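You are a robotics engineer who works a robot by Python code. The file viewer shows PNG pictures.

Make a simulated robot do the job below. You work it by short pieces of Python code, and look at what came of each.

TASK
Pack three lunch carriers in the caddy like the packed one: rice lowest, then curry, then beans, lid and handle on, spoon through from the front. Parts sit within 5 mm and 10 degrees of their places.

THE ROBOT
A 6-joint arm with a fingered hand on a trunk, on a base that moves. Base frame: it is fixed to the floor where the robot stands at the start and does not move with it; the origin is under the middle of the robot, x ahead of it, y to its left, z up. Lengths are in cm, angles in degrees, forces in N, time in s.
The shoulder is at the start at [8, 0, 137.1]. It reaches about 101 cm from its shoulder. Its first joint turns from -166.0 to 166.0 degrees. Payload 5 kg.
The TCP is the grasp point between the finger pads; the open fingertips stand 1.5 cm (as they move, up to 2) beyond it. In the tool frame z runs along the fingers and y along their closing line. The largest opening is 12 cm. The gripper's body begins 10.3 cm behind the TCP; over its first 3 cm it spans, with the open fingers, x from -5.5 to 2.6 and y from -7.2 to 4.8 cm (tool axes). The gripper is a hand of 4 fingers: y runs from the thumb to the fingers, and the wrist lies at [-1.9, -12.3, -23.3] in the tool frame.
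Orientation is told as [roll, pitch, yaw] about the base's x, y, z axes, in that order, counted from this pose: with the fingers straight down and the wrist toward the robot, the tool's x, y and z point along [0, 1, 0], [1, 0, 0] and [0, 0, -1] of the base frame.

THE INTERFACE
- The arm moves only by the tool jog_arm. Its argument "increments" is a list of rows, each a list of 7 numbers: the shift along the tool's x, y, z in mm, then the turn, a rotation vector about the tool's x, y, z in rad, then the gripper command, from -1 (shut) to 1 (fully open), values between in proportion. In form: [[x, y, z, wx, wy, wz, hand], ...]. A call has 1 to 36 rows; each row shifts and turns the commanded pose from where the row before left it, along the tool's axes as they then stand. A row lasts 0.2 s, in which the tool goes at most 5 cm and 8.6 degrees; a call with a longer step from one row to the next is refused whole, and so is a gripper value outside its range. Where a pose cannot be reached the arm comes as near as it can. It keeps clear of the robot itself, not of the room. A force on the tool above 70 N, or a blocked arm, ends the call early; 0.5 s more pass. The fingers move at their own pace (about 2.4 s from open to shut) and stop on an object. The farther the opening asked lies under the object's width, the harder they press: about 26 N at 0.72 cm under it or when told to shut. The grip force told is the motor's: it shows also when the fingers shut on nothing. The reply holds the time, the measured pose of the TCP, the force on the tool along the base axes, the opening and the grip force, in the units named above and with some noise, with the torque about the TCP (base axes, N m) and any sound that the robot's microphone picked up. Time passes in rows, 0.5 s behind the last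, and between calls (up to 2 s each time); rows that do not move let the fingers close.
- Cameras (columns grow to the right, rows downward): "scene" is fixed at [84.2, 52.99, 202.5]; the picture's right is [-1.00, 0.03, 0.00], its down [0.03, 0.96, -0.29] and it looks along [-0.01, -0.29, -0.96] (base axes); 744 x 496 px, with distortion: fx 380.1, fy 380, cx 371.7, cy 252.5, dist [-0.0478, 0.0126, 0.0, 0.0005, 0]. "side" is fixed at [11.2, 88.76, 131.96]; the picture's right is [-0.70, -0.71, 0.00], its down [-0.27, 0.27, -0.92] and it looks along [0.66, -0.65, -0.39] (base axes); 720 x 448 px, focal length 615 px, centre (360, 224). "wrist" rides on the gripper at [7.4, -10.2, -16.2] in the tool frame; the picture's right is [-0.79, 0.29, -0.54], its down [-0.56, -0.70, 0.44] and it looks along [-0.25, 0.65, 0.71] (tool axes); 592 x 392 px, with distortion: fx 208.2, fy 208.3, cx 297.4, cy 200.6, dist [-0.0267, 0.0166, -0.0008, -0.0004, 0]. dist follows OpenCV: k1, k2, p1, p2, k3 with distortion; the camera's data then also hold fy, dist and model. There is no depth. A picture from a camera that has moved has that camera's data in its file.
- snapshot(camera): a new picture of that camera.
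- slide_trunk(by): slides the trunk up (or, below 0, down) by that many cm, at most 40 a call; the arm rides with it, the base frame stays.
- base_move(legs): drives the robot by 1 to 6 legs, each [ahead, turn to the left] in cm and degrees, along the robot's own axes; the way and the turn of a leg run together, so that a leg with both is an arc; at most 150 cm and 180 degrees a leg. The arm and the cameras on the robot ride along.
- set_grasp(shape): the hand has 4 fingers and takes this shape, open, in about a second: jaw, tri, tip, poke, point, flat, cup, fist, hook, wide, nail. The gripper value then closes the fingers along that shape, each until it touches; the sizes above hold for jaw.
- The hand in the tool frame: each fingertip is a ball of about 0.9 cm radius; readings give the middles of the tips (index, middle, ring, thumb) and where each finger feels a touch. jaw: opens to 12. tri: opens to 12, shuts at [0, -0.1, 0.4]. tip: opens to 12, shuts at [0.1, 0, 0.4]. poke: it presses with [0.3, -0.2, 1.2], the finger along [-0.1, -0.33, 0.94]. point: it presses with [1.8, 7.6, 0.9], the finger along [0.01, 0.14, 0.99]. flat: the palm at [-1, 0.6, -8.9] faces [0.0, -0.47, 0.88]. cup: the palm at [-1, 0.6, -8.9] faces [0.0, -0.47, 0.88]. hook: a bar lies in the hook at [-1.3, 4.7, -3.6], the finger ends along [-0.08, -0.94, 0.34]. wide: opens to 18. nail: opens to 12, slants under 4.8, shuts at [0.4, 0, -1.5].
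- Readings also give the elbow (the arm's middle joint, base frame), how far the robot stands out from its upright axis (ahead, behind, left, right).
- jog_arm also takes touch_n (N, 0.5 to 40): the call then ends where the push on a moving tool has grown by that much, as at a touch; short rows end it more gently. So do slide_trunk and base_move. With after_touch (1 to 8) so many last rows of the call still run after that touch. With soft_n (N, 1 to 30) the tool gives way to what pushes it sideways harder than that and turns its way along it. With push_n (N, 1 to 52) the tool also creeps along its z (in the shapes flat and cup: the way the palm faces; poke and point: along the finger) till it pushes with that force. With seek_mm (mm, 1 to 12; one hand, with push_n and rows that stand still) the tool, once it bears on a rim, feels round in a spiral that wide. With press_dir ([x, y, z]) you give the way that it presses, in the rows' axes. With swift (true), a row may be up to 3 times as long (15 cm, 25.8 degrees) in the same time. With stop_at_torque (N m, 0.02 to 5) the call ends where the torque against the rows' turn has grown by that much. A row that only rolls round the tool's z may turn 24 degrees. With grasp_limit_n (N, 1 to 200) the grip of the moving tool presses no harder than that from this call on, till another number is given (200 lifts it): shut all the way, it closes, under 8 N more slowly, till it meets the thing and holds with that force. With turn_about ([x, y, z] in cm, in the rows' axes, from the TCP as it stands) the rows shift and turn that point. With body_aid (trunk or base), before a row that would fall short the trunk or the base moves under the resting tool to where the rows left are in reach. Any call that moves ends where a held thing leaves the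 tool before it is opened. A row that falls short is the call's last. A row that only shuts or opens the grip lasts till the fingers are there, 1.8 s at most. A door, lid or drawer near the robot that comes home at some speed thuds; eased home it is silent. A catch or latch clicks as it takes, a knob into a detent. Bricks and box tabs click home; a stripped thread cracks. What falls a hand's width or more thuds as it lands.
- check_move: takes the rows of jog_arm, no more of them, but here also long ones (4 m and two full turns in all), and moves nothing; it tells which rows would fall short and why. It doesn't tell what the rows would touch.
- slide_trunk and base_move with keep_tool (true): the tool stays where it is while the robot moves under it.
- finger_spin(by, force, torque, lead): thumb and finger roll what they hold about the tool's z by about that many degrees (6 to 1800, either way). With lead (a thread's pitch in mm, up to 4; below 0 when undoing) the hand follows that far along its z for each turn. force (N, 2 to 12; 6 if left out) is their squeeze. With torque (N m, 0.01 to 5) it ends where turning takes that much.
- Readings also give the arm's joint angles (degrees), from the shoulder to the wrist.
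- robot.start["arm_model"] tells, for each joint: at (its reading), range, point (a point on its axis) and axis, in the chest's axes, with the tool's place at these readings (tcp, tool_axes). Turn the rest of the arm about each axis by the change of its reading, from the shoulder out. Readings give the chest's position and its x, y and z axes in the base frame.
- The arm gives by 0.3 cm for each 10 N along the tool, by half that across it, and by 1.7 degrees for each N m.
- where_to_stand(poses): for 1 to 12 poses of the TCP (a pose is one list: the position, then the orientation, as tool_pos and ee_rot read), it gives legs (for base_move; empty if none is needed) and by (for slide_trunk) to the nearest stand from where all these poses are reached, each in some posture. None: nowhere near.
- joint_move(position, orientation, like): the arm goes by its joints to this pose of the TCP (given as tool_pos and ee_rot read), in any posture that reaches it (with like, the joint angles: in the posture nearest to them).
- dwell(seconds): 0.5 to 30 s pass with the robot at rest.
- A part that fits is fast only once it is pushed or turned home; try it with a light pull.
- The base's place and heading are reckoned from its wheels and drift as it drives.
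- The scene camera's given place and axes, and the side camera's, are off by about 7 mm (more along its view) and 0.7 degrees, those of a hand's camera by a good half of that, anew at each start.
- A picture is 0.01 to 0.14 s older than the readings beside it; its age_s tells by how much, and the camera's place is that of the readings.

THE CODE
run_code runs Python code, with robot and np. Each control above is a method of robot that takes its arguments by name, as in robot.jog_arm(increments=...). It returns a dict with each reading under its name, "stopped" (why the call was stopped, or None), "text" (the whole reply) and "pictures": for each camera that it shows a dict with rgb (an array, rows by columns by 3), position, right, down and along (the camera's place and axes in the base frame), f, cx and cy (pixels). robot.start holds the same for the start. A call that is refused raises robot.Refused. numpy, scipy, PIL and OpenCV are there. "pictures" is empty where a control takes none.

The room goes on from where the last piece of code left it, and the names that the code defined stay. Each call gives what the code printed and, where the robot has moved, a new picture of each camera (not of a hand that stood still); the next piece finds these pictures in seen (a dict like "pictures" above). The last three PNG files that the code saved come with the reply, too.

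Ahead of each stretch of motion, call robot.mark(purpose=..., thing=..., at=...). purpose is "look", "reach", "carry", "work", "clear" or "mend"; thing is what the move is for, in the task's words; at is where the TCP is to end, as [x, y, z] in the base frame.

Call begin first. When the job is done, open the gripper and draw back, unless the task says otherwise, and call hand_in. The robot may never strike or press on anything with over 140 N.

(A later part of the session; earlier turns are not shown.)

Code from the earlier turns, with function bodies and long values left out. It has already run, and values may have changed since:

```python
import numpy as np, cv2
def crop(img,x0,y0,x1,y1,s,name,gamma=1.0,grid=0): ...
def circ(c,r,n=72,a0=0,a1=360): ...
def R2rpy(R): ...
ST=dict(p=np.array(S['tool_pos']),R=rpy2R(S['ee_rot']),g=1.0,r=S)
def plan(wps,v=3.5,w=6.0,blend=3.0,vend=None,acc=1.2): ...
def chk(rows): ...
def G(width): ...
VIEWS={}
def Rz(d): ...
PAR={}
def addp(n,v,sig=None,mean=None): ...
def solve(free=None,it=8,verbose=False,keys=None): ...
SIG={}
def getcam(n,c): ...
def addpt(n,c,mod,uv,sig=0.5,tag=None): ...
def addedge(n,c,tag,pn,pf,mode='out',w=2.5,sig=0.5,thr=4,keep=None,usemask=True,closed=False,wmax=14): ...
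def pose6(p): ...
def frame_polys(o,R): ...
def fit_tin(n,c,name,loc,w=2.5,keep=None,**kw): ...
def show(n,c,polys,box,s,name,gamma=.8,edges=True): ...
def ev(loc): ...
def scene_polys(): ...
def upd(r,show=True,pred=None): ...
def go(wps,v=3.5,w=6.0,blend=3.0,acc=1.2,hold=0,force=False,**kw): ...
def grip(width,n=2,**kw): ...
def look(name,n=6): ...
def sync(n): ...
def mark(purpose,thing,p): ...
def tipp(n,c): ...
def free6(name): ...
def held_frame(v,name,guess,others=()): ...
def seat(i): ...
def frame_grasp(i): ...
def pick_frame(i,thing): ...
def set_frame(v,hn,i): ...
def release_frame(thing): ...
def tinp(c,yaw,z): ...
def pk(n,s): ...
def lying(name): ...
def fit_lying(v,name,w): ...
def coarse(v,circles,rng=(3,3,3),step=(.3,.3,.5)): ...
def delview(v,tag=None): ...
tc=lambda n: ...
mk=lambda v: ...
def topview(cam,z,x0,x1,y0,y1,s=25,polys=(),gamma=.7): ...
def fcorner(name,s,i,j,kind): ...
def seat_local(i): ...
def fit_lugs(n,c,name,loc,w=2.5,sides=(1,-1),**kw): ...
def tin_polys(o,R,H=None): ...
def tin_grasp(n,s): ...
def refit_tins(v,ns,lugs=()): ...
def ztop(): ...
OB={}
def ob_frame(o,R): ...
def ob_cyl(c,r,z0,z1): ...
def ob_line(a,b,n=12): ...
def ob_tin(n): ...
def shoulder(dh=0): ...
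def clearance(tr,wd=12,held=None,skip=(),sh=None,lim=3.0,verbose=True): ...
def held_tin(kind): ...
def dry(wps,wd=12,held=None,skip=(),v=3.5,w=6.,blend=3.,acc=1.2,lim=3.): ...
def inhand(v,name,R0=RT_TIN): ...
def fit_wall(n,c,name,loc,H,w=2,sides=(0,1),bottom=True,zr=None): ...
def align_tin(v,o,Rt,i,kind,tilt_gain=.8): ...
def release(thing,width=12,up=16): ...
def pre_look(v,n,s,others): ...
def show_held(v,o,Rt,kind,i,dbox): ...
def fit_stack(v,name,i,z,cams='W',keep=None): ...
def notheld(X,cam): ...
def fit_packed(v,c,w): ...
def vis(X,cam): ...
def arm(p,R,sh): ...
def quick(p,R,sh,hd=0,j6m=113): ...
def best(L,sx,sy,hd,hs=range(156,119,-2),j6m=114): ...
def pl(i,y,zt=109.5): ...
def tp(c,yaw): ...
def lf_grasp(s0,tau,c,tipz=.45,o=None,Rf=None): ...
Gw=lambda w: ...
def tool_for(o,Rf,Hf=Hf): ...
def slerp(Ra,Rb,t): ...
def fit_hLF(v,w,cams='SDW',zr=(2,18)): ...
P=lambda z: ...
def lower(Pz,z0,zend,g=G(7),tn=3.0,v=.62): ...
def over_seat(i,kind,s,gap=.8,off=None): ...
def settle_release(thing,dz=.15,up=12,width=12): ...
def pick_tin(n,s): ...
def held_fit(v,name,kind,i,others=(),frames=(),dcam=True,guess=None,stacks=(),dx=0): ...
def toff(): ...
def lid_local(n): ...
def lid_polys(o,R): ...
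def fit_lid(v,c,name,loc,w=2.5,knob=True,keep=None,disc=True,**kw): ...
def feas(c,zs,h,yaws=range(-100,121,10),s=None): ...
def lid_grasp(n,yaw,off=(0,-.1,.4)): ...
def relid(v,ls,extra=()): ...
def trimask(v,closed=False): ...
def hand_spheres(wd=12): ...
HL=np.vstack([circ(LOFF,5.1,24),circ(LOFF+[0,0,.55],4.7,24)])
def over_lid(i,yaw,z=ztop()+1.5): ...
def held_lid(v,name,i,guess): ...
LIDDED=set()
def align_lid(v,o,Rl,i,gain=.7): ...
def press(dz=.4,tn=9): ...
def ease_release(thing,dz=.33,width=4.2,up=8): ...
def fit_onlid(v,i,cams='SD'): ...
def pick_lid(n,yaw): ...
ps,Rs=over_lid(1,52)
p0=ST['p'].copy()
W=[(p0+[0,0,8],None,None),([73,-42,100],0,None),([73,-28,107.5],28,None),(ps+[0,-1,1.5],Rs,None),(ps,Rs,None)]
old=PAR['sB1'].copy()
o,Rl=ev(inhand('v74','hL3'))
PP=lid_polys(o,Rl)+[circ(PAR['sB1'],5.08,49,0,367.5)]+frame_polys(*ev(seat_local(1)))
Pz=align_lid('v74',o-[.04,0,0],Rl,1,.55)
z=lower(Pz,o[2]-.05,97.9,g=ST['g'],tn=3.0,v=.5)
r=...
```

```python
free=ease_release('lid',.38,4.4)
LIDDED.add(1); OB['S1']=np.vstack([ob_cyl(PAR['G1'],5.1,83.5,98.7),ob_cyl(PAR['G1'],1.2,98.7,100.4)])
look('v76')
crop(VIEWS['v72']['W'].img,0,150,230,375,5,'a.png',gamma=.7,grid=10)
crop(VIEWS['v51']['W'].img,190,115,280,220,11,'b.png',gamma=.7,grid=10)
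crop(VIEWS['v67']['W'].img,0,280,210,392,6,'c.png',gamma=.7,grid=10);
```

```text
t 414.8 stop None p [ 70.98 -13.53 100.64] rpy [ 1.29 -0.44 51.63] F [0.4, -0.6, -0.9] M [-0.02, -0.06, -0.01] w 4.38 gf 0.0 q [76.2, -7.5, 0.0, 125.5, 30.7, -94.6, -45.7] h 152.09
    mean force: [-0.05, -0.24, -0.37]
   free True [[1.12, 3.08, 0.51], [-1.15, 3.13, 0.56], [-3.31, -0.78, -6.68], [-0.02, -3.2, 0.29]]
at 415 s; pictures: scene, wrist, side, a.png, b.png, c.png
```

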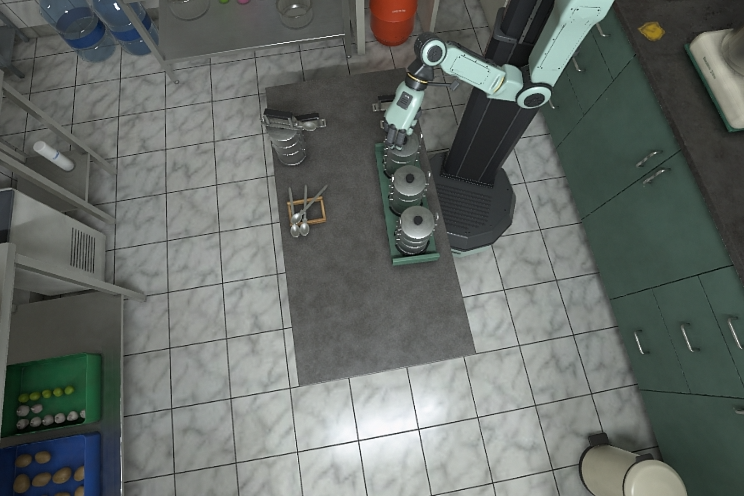

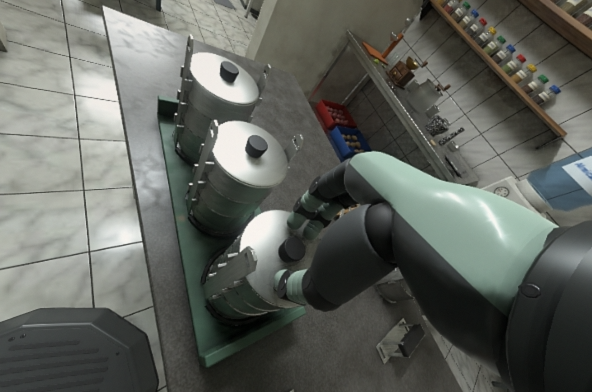

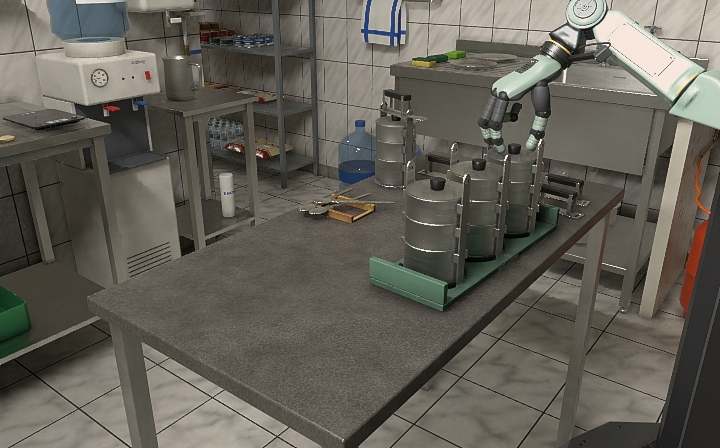

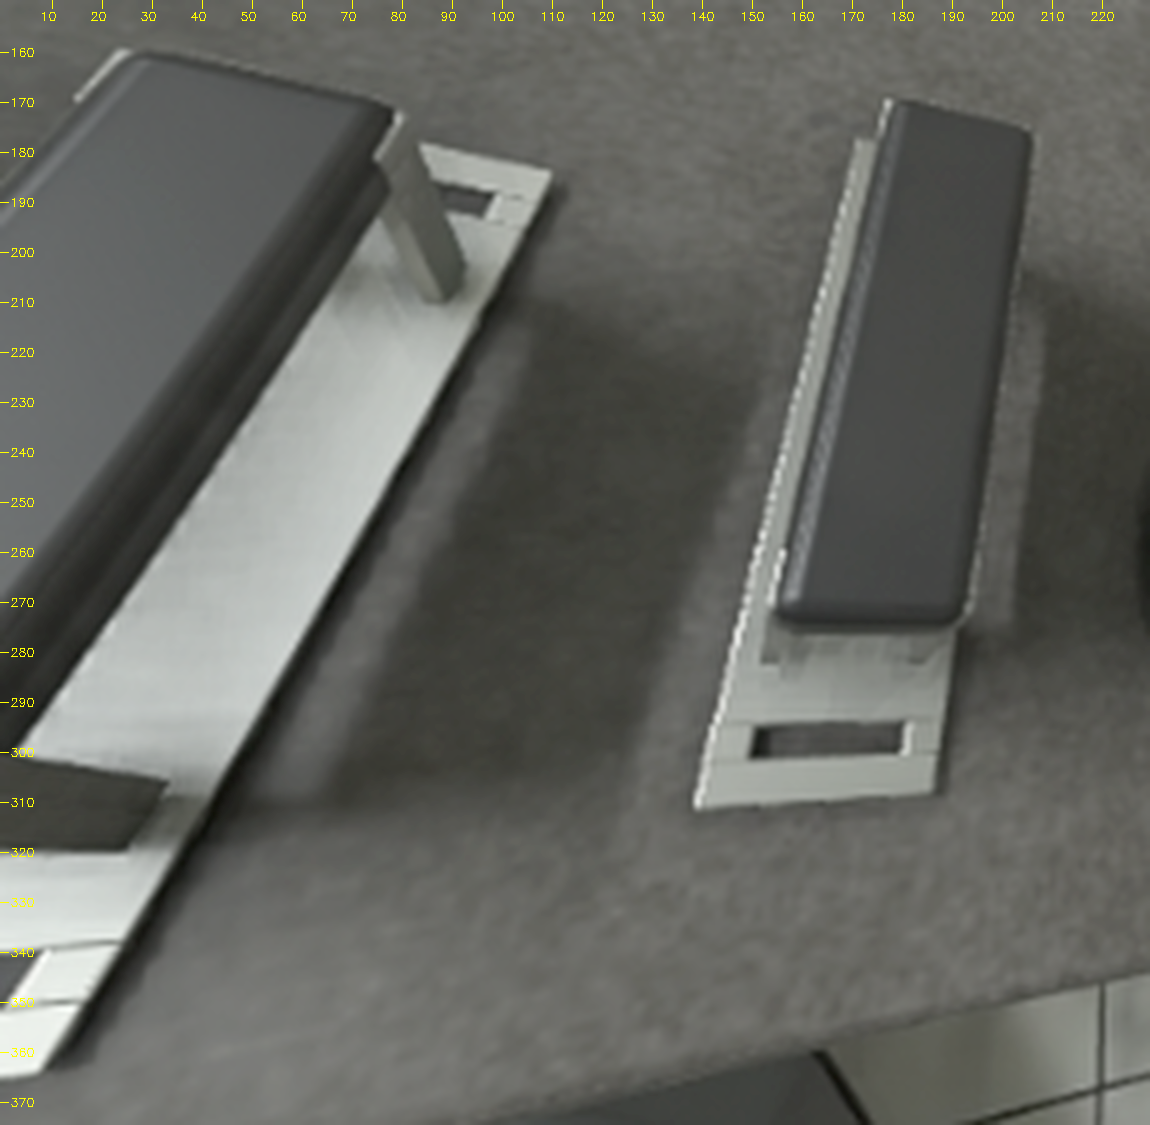

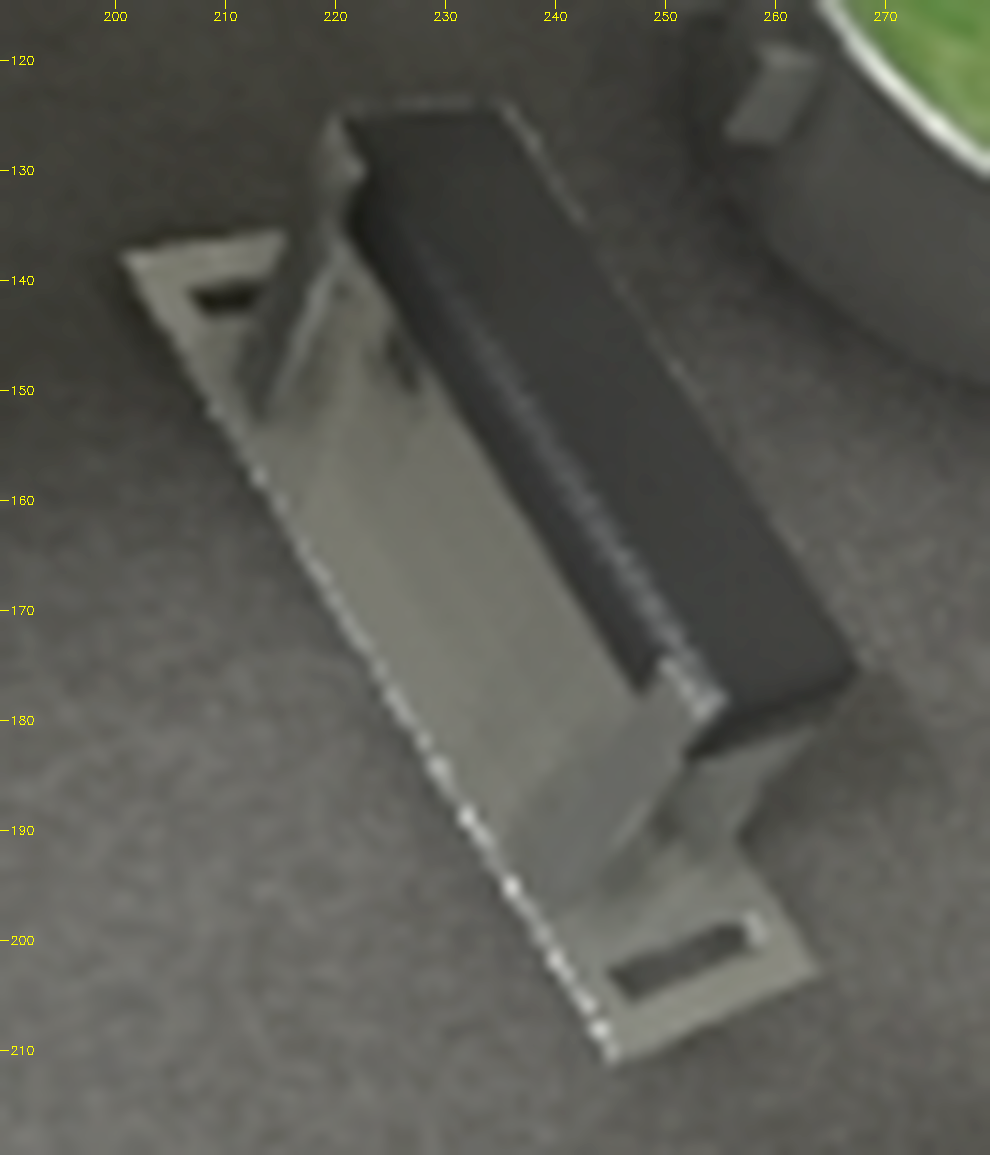

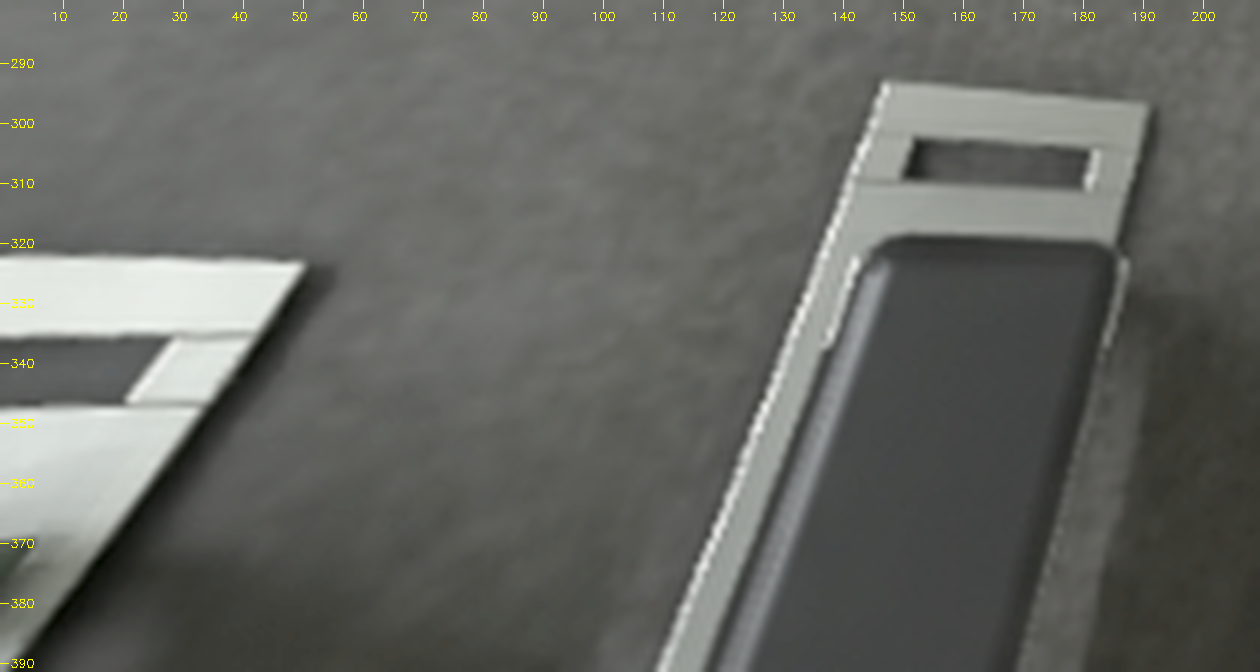

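```python
addp('HD',[6.35,1.62,5.39,.28,1.1,4.15,1.15,4.4,1.1],[.3,.2,.2,.1,.2,.3,.2,.4,.3]); addp('HZ',[82.05],[.3])
for n,g in (('H1',(70.6,-31.8,1)),('H2',(73.2,-39.8,4)),('H3',(103.2,-32.8,0))): addp(n,g,[1,1,10])
def han_local(n): return [n,'HZ'],lambda a,z:(np.array([a[0],a[1],z[0]]),Rz(a[2]))
def han_polys(o,R):
    a,b,s,sx,sy,c,e,zt,th=PAR['HD']; rect=lambda x0,x1,y,z:o+np.array([[x0,-y,z],[x1,-y,z],[x1,y,z],[x0,y,z],[x0,-y,z]])@R.T
    return [rect(-a,a,b,0),rect(s-sx,s+sx,sy,0),rect(-s-sx,-s+sx,sy,0),rect(-c,c,e,zt),rect(-c,c,e,zt-th)]
def hpt(n,f): pn,lf=han_local(n); return pn+['HD'],lambda *p:(lambda o,R:o+R@np.array(f(p[-1]),float))(*lf(*p[:-1]))
pc=lambda sx,sy:(lambda D:[sx*D[0],sy*D[1],0])
for v,n,f,uv,t in [('v72','H2',pc(-1,1),(138.3,311.3),'a'),('v72','H2',pc(-1,-1),(186.9,307.7),'b'),('v72','H2',pc(1,1),(170.9,177.3),'c'),
  ('v72','H1',pc(1,-1),(109.7,183.7),'a'),('v72','H1',pc(-1,-1),(8,363.5),'b'),
  ('v67','H2',pc(1,1),(146.7,292.9),'a'),('v67','H2',pc(1,-1),(190.8,296.7),'b'),('v67','H1',pc(1,-1),(50.3,323.2),'a'),
  ('v51','H3',pc(1,1),(200.3,137.5),'a'),('v51','H3',pc(-1,1),(245.3,211.2),'b'),('v51','H3',pc(-1,-1),(263.9,202.9),'c'),
  ('v51','H2',pc(1,1),(334.8,311.3),'a'),('v51','H2',pc(1,-1),(350.2,301.5),'b'),('v51','H1',pc(1,1),(305.8,372),'a'),('v51','H1',pc(1,-1),(324.1,351),'b'),
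  ('v29','H3',pc(1,1),(118.7,79.8),'a'),('v29','H3',pc(-1,1),(187.3,123.8),'b'),('v29','H3',pc(-1,-1),(197,115.3),'c')]:
    addpt(v,'W',hpt(n,f),uv,.7,n+'c'+t)
solve(['H1','H2','H3','HD','HZ'],it=6); print([(k,PAR[k]) for k in('H1','H2','H3','HD','HZ')])
def hull_keep(cam,P,pad=1.5):
    h=cv2.convexHull(cam.proj(P).astype(np.float32))
    return lambda X,c=None:np.array([cv2.pointPolygonTest(h,(float(a),float(b)),True)<-pad for a,b in cam.proj(X)])
def fit_han(v,c,name,loc,w=2,bar=True,extra=None,slots=(1,-1),**kw):
    pn,lf=loc; k=len(pn); pa=pn+['HD']; cam=getcam(v,c); o,R=ev(loc); a,b,s,sx,sy,cc,e,zt,th=PAR['HD']; q=R.T@(cam.C-o)
    if ((o-cam.C)@cam.R[2])<4: return
    bx=lambda x0,x1,y0,y1,z0,z1:o+np.array([[x,y,z] for x in(x0,x1) for y in(y0,y1) for z in(z0,z1)])@R.T
    K=[hull_keep(cam,bx(-cc,cc,-e,e,zt-th,zt))]+[hull_keep(cam,bx(i*(cc-.9),i*cc,j*(e-.2),j*(e+.05),0,zt),.7) for i in(1,-1) for j in(1,-1)]
    ex=(lambda X,cm=None:np.ones(len(X),bool)) if extra is None else extra
    kp=lambda X,cm:np.all([f(X) for f in K],0)&ex(X,cm)
    def seg(tag,f,n,keep,thr=4):
        t=np.linspace(0,1,n)[:,None]
        def pf(*p): o,R=lf(*p[:k]); A,B=map(np.array,f(p[k])); return o+(A+(B-A)*t)@R.T
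        addedge(v,c,name+tag,pa,pf,'any',w,thr=thr,sig=.6,keep=keep,**kw)
    for j in(1,-1):
        zz=-.1 if q[1]*j>b else 0
        seg(f'pl{j}',lambda D,j=j,zz=zz:([-D[0]+.3,j*D[1],zz],[D[0]-.3,j*D[1],zz]),20,kp)
        seg(f'pe{j}',lambda D,j=j:([j*D[0],-D[1]+.3,0],[j*D[0],D[1]-.3,0]),6,kp)
        if c=='W' and j in slots:
            for i in(1,-1): seg(f'sl{j}{i}',lambda D,j=j,i=i:([j*D[2]+i*D[3],-D[4]+.3,0],[j*D[2]+i*D[3],D[4]-.3,0]),5,kp)
    if bar:
        for j in(1,-1):   # silhouette of the rounded bar
            near=q[1]*j>e; d=np.array([q[1]-j*e,q[2]-zt]); d/=np.linalg.norm(d); nn=np.array([d[1],-d[0]]); nn*=np.sign(nn[0]*j); rr=.25
            seg(f'bl{j}',lambda D,j=j,near=near,nn=nn:[[i*(D[5]-1.1),j*(D[6]-rr)+rr*nn[0],(D[7]-D[8]+rr if near else D[7]-rr)+rr*nn[1]] for i in(-1,1)],12,ex)
            near=q[0]*j>cc; d=np.array([q[0]-j*cc,q[2]-zt]); d/=np.linalg.norm(d); nn=np.array([d[1],-d[0]]); nn*=np.sign(nn[0]*j)
            if c=='W': seg(f'be{j}',lambda D,j=j,near=near,nn=nn:[[j*(D[5]-rr)+rr*nn[0],i*(D[6]-.4),(D[7]-D[8]+rr if near else D[7]-rr)+rr*nn[1]] for i in(-1,1)],5,ex)
HV=[('v72',(1,2)),('v73',(2,)),('v67',(2,3)),('v68',(2,3)),('v51',(1,2,3)),('v52',(3,)),('v60',(3,)),('v61',(3,)),('v56',(3,)),('v29',(3,))]
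for v in('v73','v68'): trimask(v,True)
for w in (4,2.5,1.5):
    for v,hs in HV:
        for i in hs: fit_han(v,'W',f'H{i}',han_local(f'H{i}'),w)
    solve(['H1','H2','H3','HD','HZ','n_v73','n_v68','n_v72','n_v67','n_v56','n_v52'],it=3)
print([(k,PAR[k],SIG[k]) for k in('H1','H2','H3','HD','HZ')])
HP_=sum([han_polys(*ev(han_local(f'H{i}'))) for i in(1,2,3)],[])
show('v72','W',HP_,(0,150,230,375),5,'a.png',gamma=.7); show('v51','W',HP_,(190,115,280,220),10,'b.png',gamma=.7); show('v61','W',HP_,(140,90,240,215),8,'c.png',gamma=.7);
```

```text
[('H1', array([ 70.34, -31.96,   0.9 ])), ('H2', array([ 72.96, -40.02,   4.68])), ('H3', array([103.21, -32.76,   6.91])), ('HD', array([6.29, 1.68, 5.39, 0.28, 1.1 , 4.15, 1.15, 4.4 , 1.1 ])), ('HZ', array([81.91]))]
[('H1', array([ 70.34, -31.99,   0.89]), array([0.02, 0.02, 0.12])), ('H2', array([ 72.96, -39.99,   4.49]), array([0.01, 0.01, 0.09])), ('H3', array([103.17, -32.8 ,   7.29]), array([0.01, 0.01, 0.09])), ('HD', array([6.3 , 1.67, 5.4 , 0.27, 1.1 , 4.38, 1.23, 4.84, 1.19]), array([0.01, 0.  , 0.01, 0.01, 0.2 , 0.01, 0.  , 0.02, 0.02])), ('HZ', array([81.89]), array([0.01]))]
at 415 s; pictures: a.png, b.png, c.png
```

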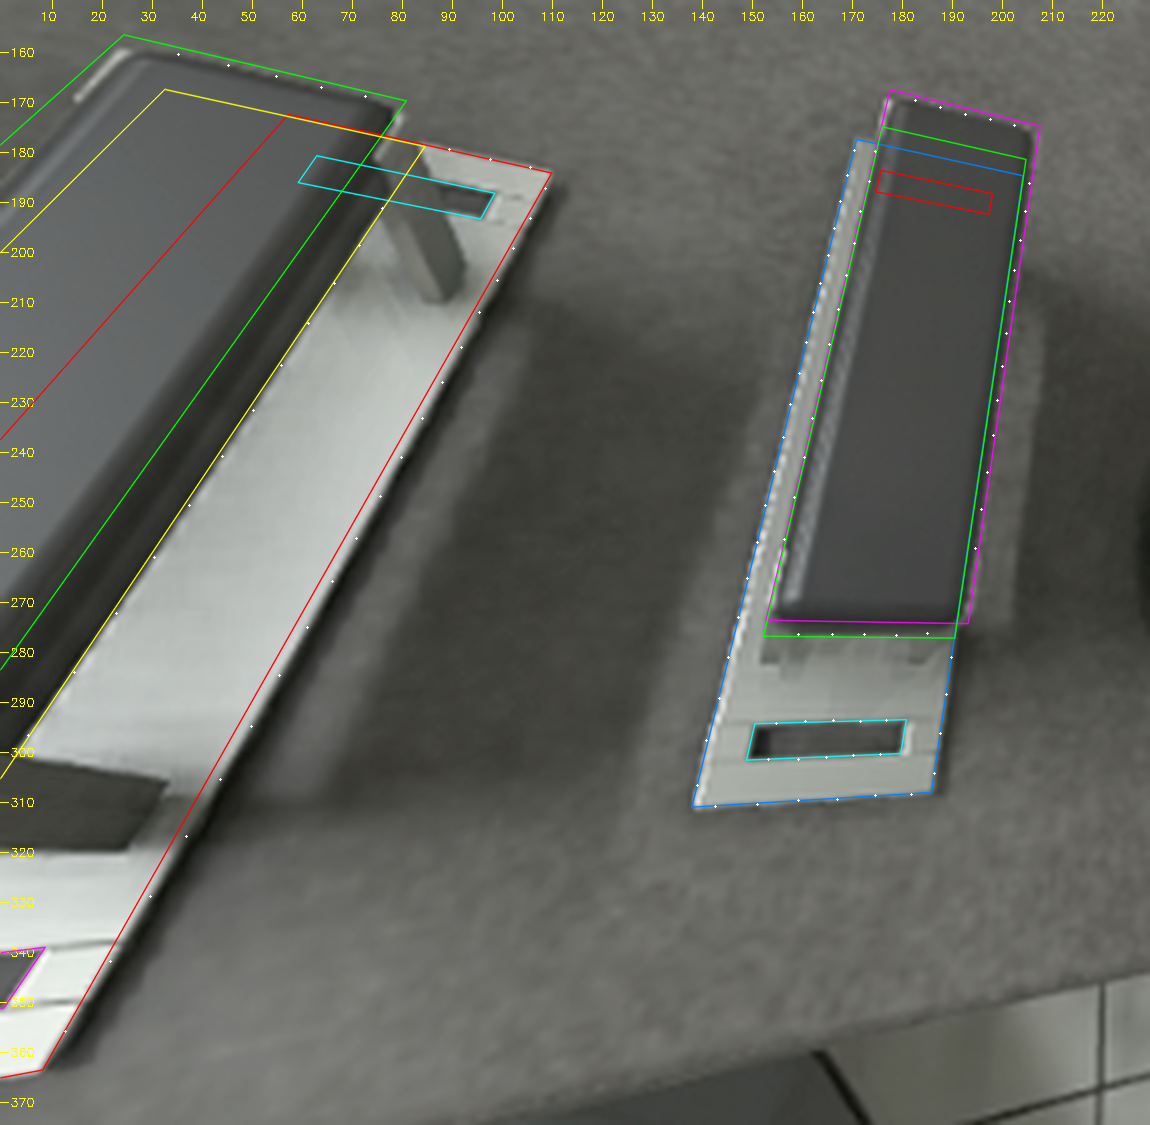

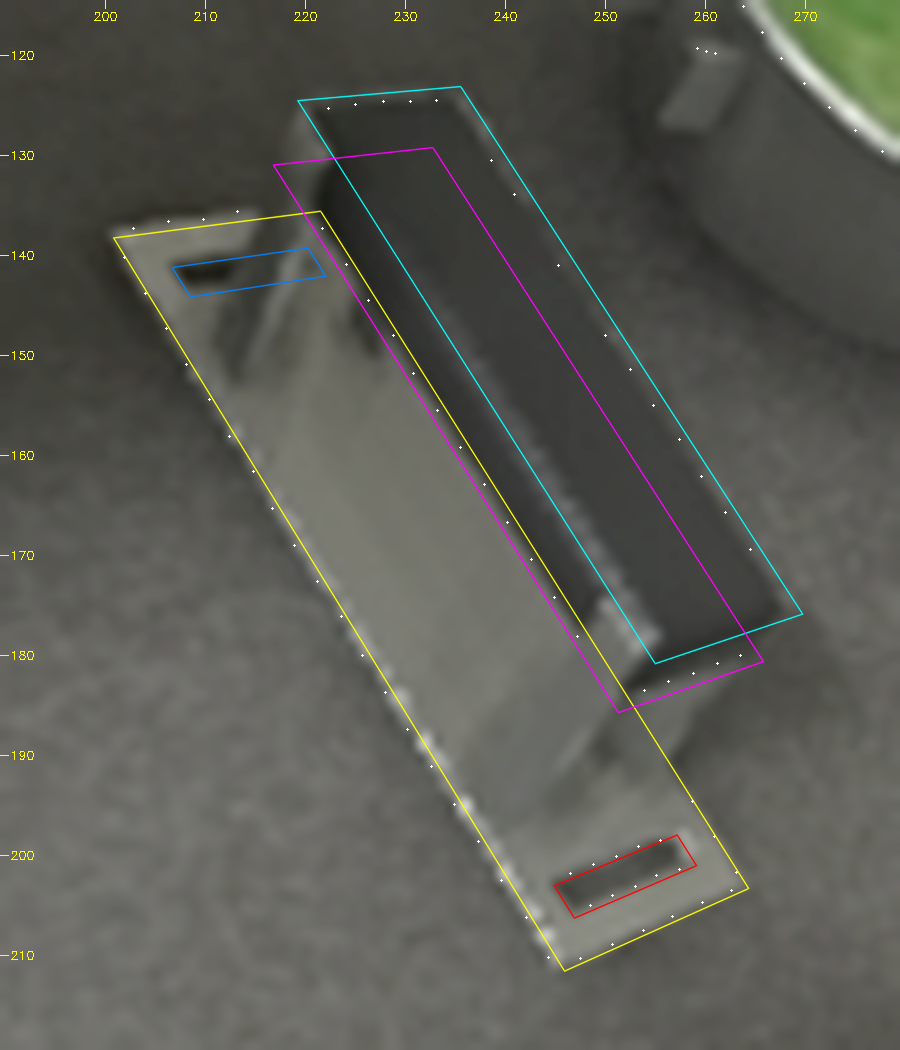

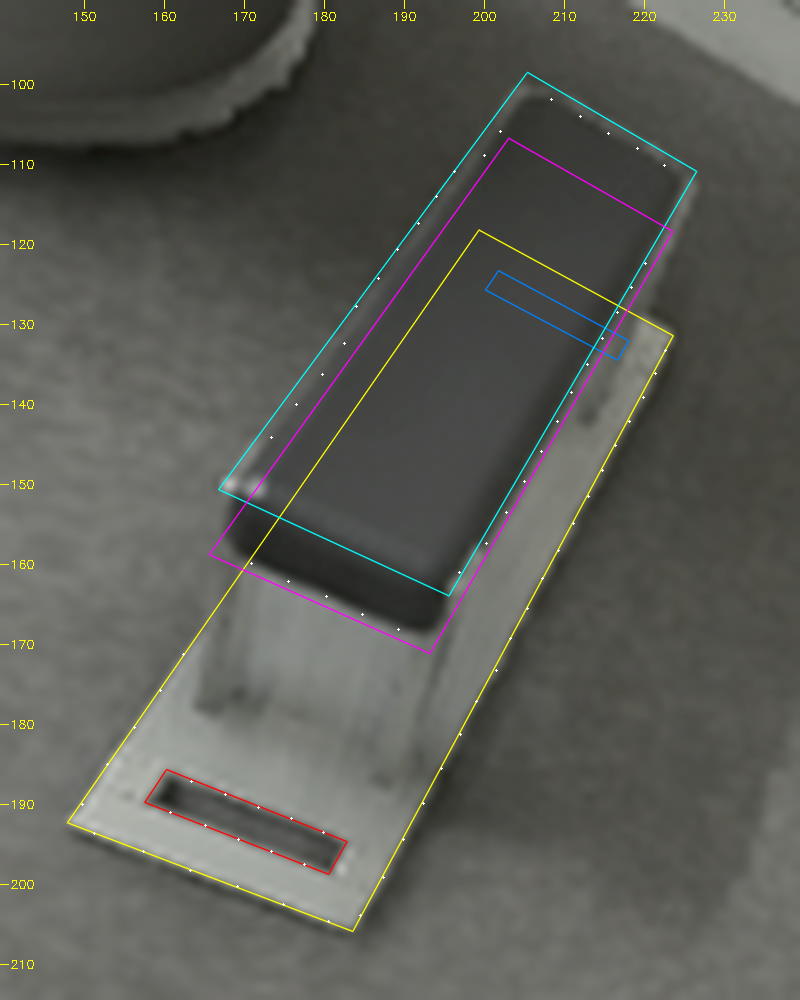

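```python
print(ST['p'], R2rpy(ST['R']), ST['g'])
print(ST['r']['text'])
```

```text
[ 70.98 -13.53 100.64] [ 1.29 -0.44 51.63] -0.2666666666666666
time: 414.8
tool_pos: [70.44, -14.53, 100.62]
ee_rot: [1.3, -0.5, 49.9]
ft_force: [0.4, -0.6, -0.9]
mean force: [-0.05, -0.24, -0.37]
moment: [-0.02, -0.06, -0.01]
gripper_width: 4.38
gripper_force: 0.0
shape: tri
fingertips: [[1.12, 3.08, 0.51], [-1.15, 3.13, 0.56], [-3.31, -0.78, -6.68], [-0.02, -3.2, 0.29]]
joint angles: [76.2, -7.5, 0.0, 125.5, 30.7, -94.6, -45.7]
elbow: [32.78, -22.88, 111.49]
joints allow a turn about the tool's z of: [110.0, -40.0]
trunk travel left (down, up): [-80.1, 3.9]
robot x, y, heading: [31.78, -30.31, 71.1]
stands out: [34.7, 29.6, 33.8, 38.5]
chest position: [31.66, -30.5, 152.09]
chest axes: [[0.323, 0.9464, 0.0], [-0.9464, 0.323, 0.0001], [0.0001, 0.0, 1.0]]
at 415 s; pictures: none, as the robot has not moved
```

```python
print({k:(v.shape,v.min(0).round(1),v.max(0).round(1)) for k,v in OB.items()})
```

```text
{'G1': ((144, 3), array([ 65.7, -18.8,  83.4]), array([ 76.6,  -8.4, 102.6])), 'G2': ((144, 3), array([64.5, -5.3, 83.4]), array([ 75.4,   5.1, 102.6])), 'packed': ((576, 3), array([ 97.8, -26.7,  82. ]), array([114.6, -16.3, 104.3])), 'walls': ((192, 3), array([ 60.7, -22. ,  84. ]), array([79.4, 22. , 86.9])), 'spoons': ((240, 3), array([96. , -8. , 84.1]), array([109. ,  11. ,  85.2])), 'handles': ((36, 3), array([ 66.5, -40. ,  86.6]), array([107.3, -31.7,  86.6])), 'S1': ((408, 3), array([ 66. , -18.7,  83.5]), array([ 76.2,  -8.5, 100.4])), 'G3': ((144, 3), array([63.3,  8.1, 83.4]), array([ 74.2,  18.5, 102.6])), 'S3': ((408, 3), array([63.6,  8.2, 83.5]), array([ 73.8,  18.4, 100.4])), 'S2': ((408, 3), array([64.9, -5.2, 83.5]), array([ 75.1,   5. , 100.4]))}
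at 415 s; pictures: none, as the robot has not moved
```

```python
V=look('v77')
from PIL import Image
print(V['S'].__dict__.keys())
for c in 'SD':
    im=V[c].rgb if hasattr(V[c],'rgb') else V[c].im
    Image.fromarray(np.clip(im,0,255).astype(np.uint8)).resize((im.shape[1]*2,im.shape[0]*2),Image.LANCZOS).save(f'a{c}.png')
```

```text
dict_keys(['C', 'R', 'fx', 'fy', 'cx', 'cy', 'd', 'img'])
Traceback (most recent call last):
  File "code154", line 5, in <module>
    im=V[c].rgb if hasattr(V[c],'rgb') else V[c].im
                                            ^^^^^^^
AttributeError: 'Cam' object has no attribute 'im'. Did you mean: 'img'?
at 415 s; pictures: none, as the robot has not moved
```

```python
for c in 'SDW':
    im=V[c].img
    Image.fromarray(np.clip(im,0,255).astype(np.uint8)).resize((im.shape[1]*2,im.shape[0]*2),Image.LANCZOS).save(f'a{c}.png')
```

```text
at 415 s; pictures: aS.png, aD.png, aW.png
```

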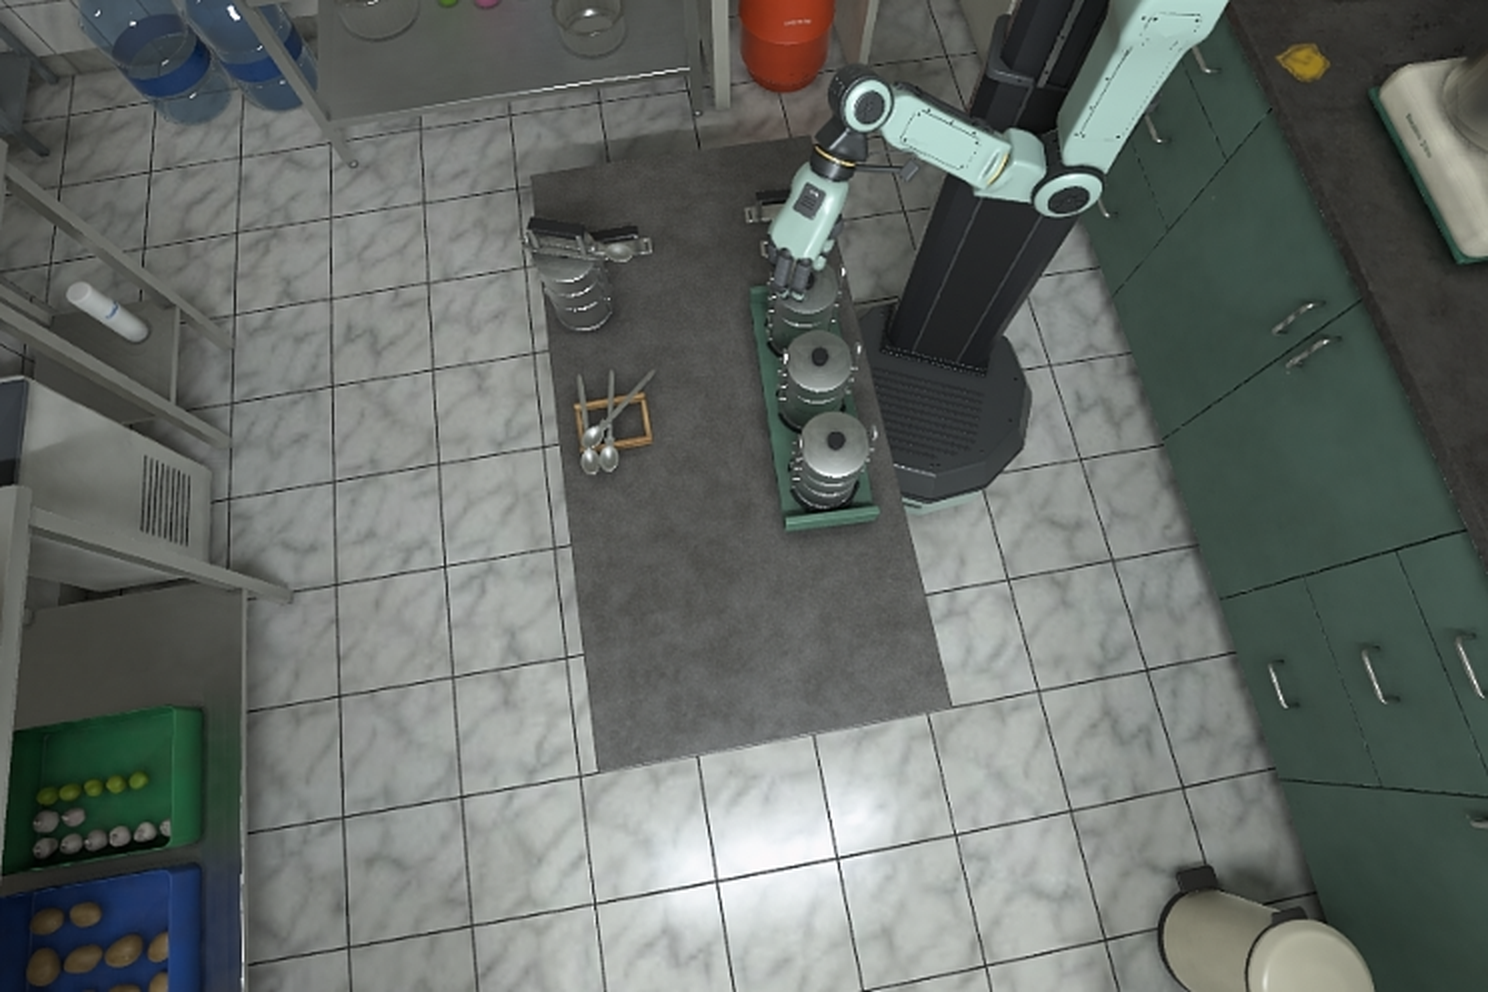

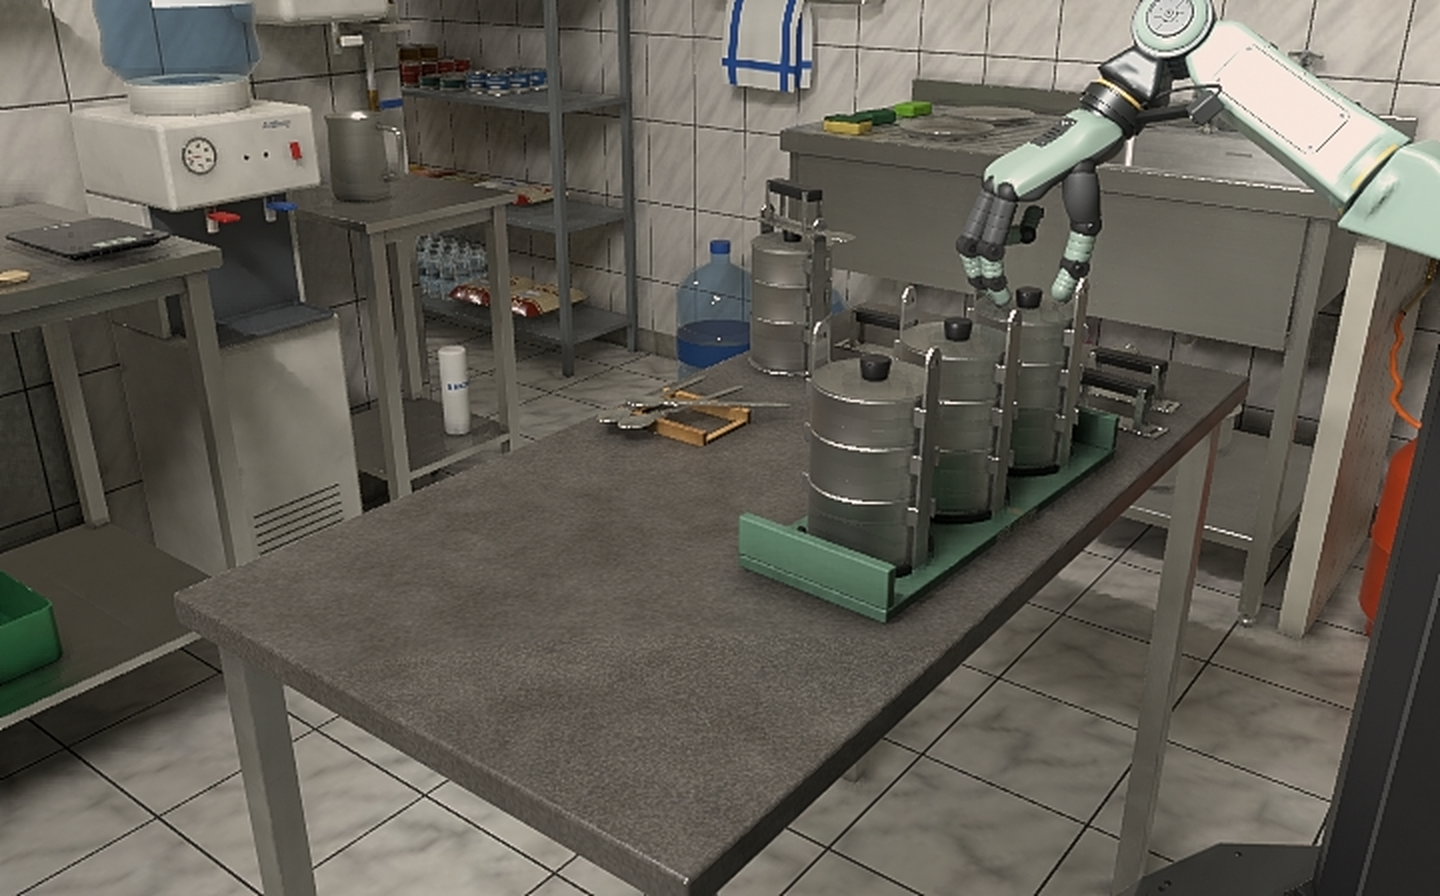

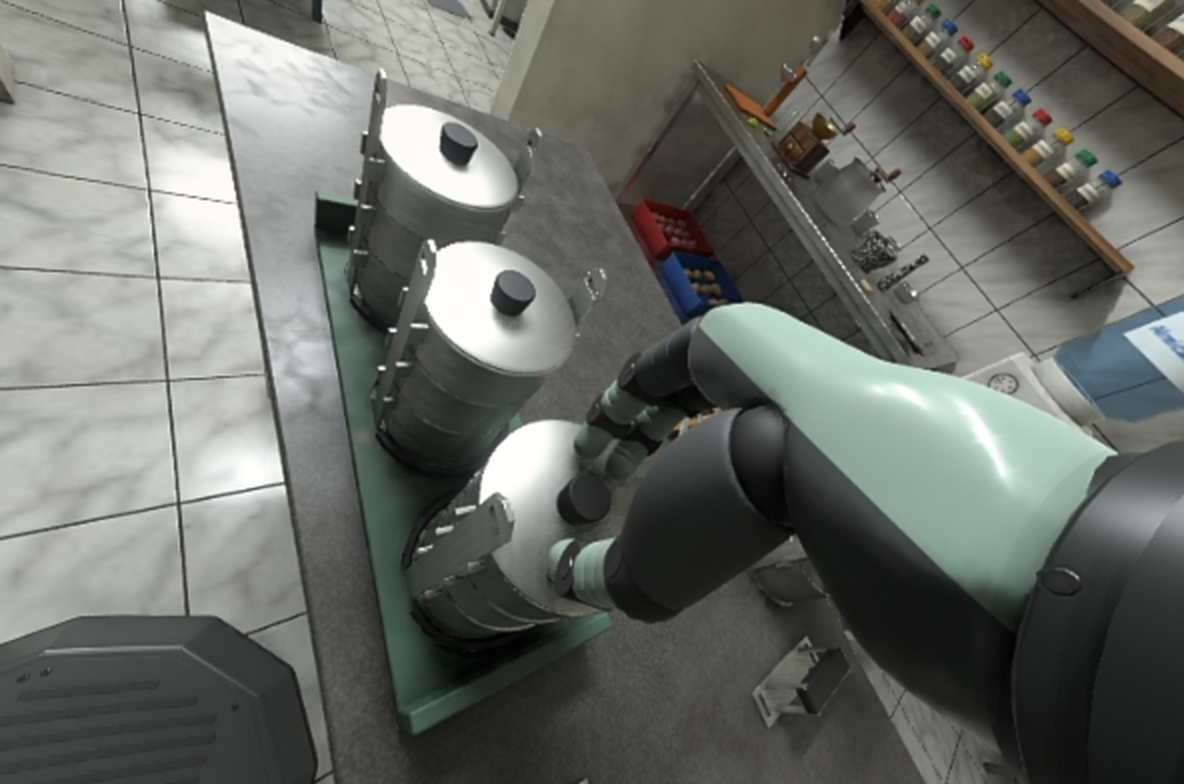

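```python
sync('v77')
p=ST['p'].copy(); H1=PAR['H1']
wps=[(p+[0,0,6.5],None,G(5)),([70.5,-24,107],15,G(11)),([H1[0],H1[1],99],H1[2],1),([H1[0],H1[1],90.5],H1[2],1)]
rows,tr=plan(wps,3.5,6,2.5)
clearance(tr[:5],4.6); clearance(tr[4:],12); print(chk(rows))
for a,R in tr: print(a.round(1),R2rpy(R).round(0))
```

```text
rows 5 j6 max 104 (row 3) reach max 41.0 al min -2 | {('tip', 'G1'): (1.7, 0), ('fing', 'G1'): (1.4, 0), ('ring', 'G1'): (2.9, 0), ('thumb', 'G1'): (2.2, 0), ('tip', 'S1'): (1.1, 0), ('fing', 'S1'): (2.6, 0), ('thumb', 'S1'): (2.3, 0)}
rows 13 j6 max 102 (row 0) reach max 46.1 al min -12 | {}
every row is in reach
[ 71.  -13.5 101.3] [ 1. -0. 52.]
[ 71.  -13.5 103.1] [ 1. -0. 52.]
[ 71.  -13.7 106. ] [ 1. -0. 51.]
[ 70.9 -15.2 107.1] [ 1. -0. 46.]
[ 70.8 -16.9 107.1] [ 1. -0. 40.]
[ 70.7 -18.5 107.1] [ 1. -0. 34.]
[ 70.7 -20.2 107. ] [ 1. -0. 28.]
[ 70.6 -21.8 107. ] [ 0. -0. 23.]
[ 70.5 -23.6 106.8] [ 0. -0. 17.]
[ 70.5 -26.  105. ] [ 0.  0. 11.]
[ 70.4 -28.4 102.6] [-0.  0.  7.]
[ 70.4 -30.7 100.2] [-0. -0.  3.]
[ 70.3 -32.   97.1] [ 0. -0.  1.]
[ 70.3 -32.   94.3] [ 0. -0.  1.]
[ 70.3 -32.   92.2] [ 0. -0.  1.]
[ 70.3 -32.   91. ] [ 0. -0.  1.]
[ 70.3 -32.   90.5] [ 0. -0.  1.]
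at 415 s; pictures: scene, wrist, side
```

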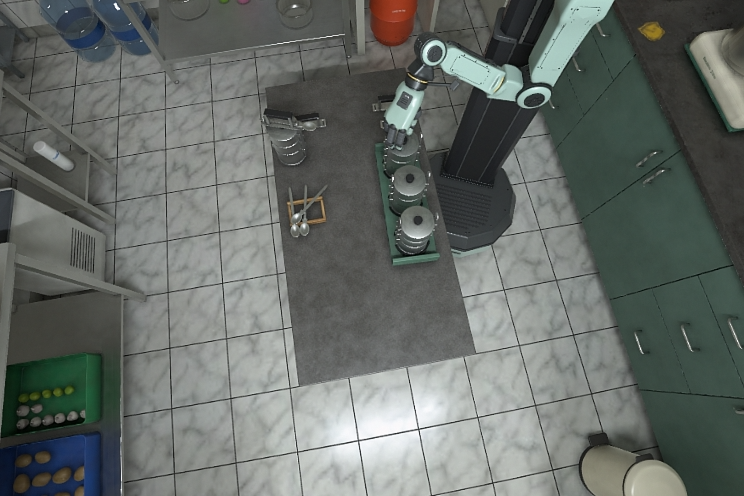

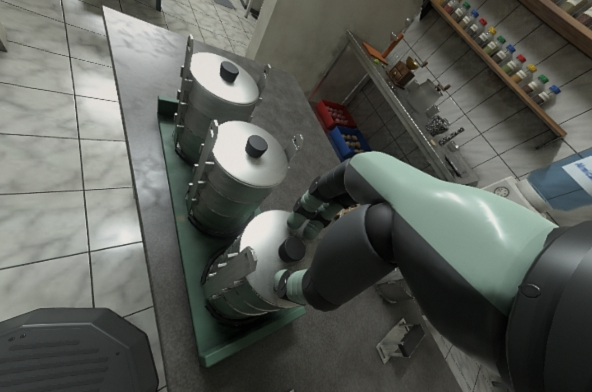

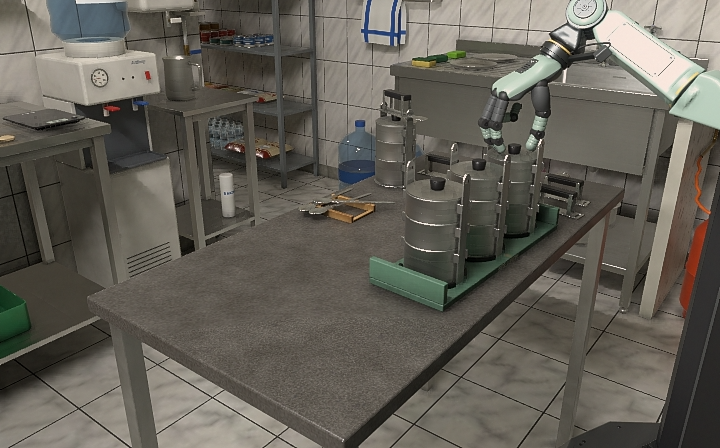

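```python
mark('reach','handle',[H1[0],H1[1],86.8])
go(wps,3.5,6,2.5,hold=1)
look('v78'); v='v78'
for w in (3,2,1.3):
    for n in ('H1','H2'):
        fit_han(v,'W',n,han_local(n),w)
    solve(['H1','H2','n_'+v],it=3)
print(PAR['H1'],PAR['H2'],PAR['n_'+v])
P=han_polys(*ev(han_local('H1')))+han_polys(*ev(han_local('H2')))
show(v,'W',P,np.array([220,170,420,370]),5,'w.png')
print([ (n,fit_onlid(v,1) is None) for n in ['OL1']])
```

```text
t 418.7 stop None p [ 70.45 -31.97  90.47] rpy [-0.09  0.04  1.05] F [1.1, -0.9, -0.1] M [0.02, 0.02, 0.0] w 11.43 gf 0.1 q [98.2, -17.1, 0.0, 116.5, 16.9, -66.4, -28.8] h 152.09
[ 70.34 -31.99   0.86] [ 72.96 -39.99   4.49] [-0.11  0.03 -0.06 -0.02  0.03  0.02]
OL1 [ 71.11 -13.25  98.81   0.27  -0.09  -0.  ] [0.04 0.06 0.03 0.44 0.5  0.01] tin [ 71.05 -13.42  98.44]
[('OL1', False)]
at 419 s; pictures: scene, wrist, side, w.png
```

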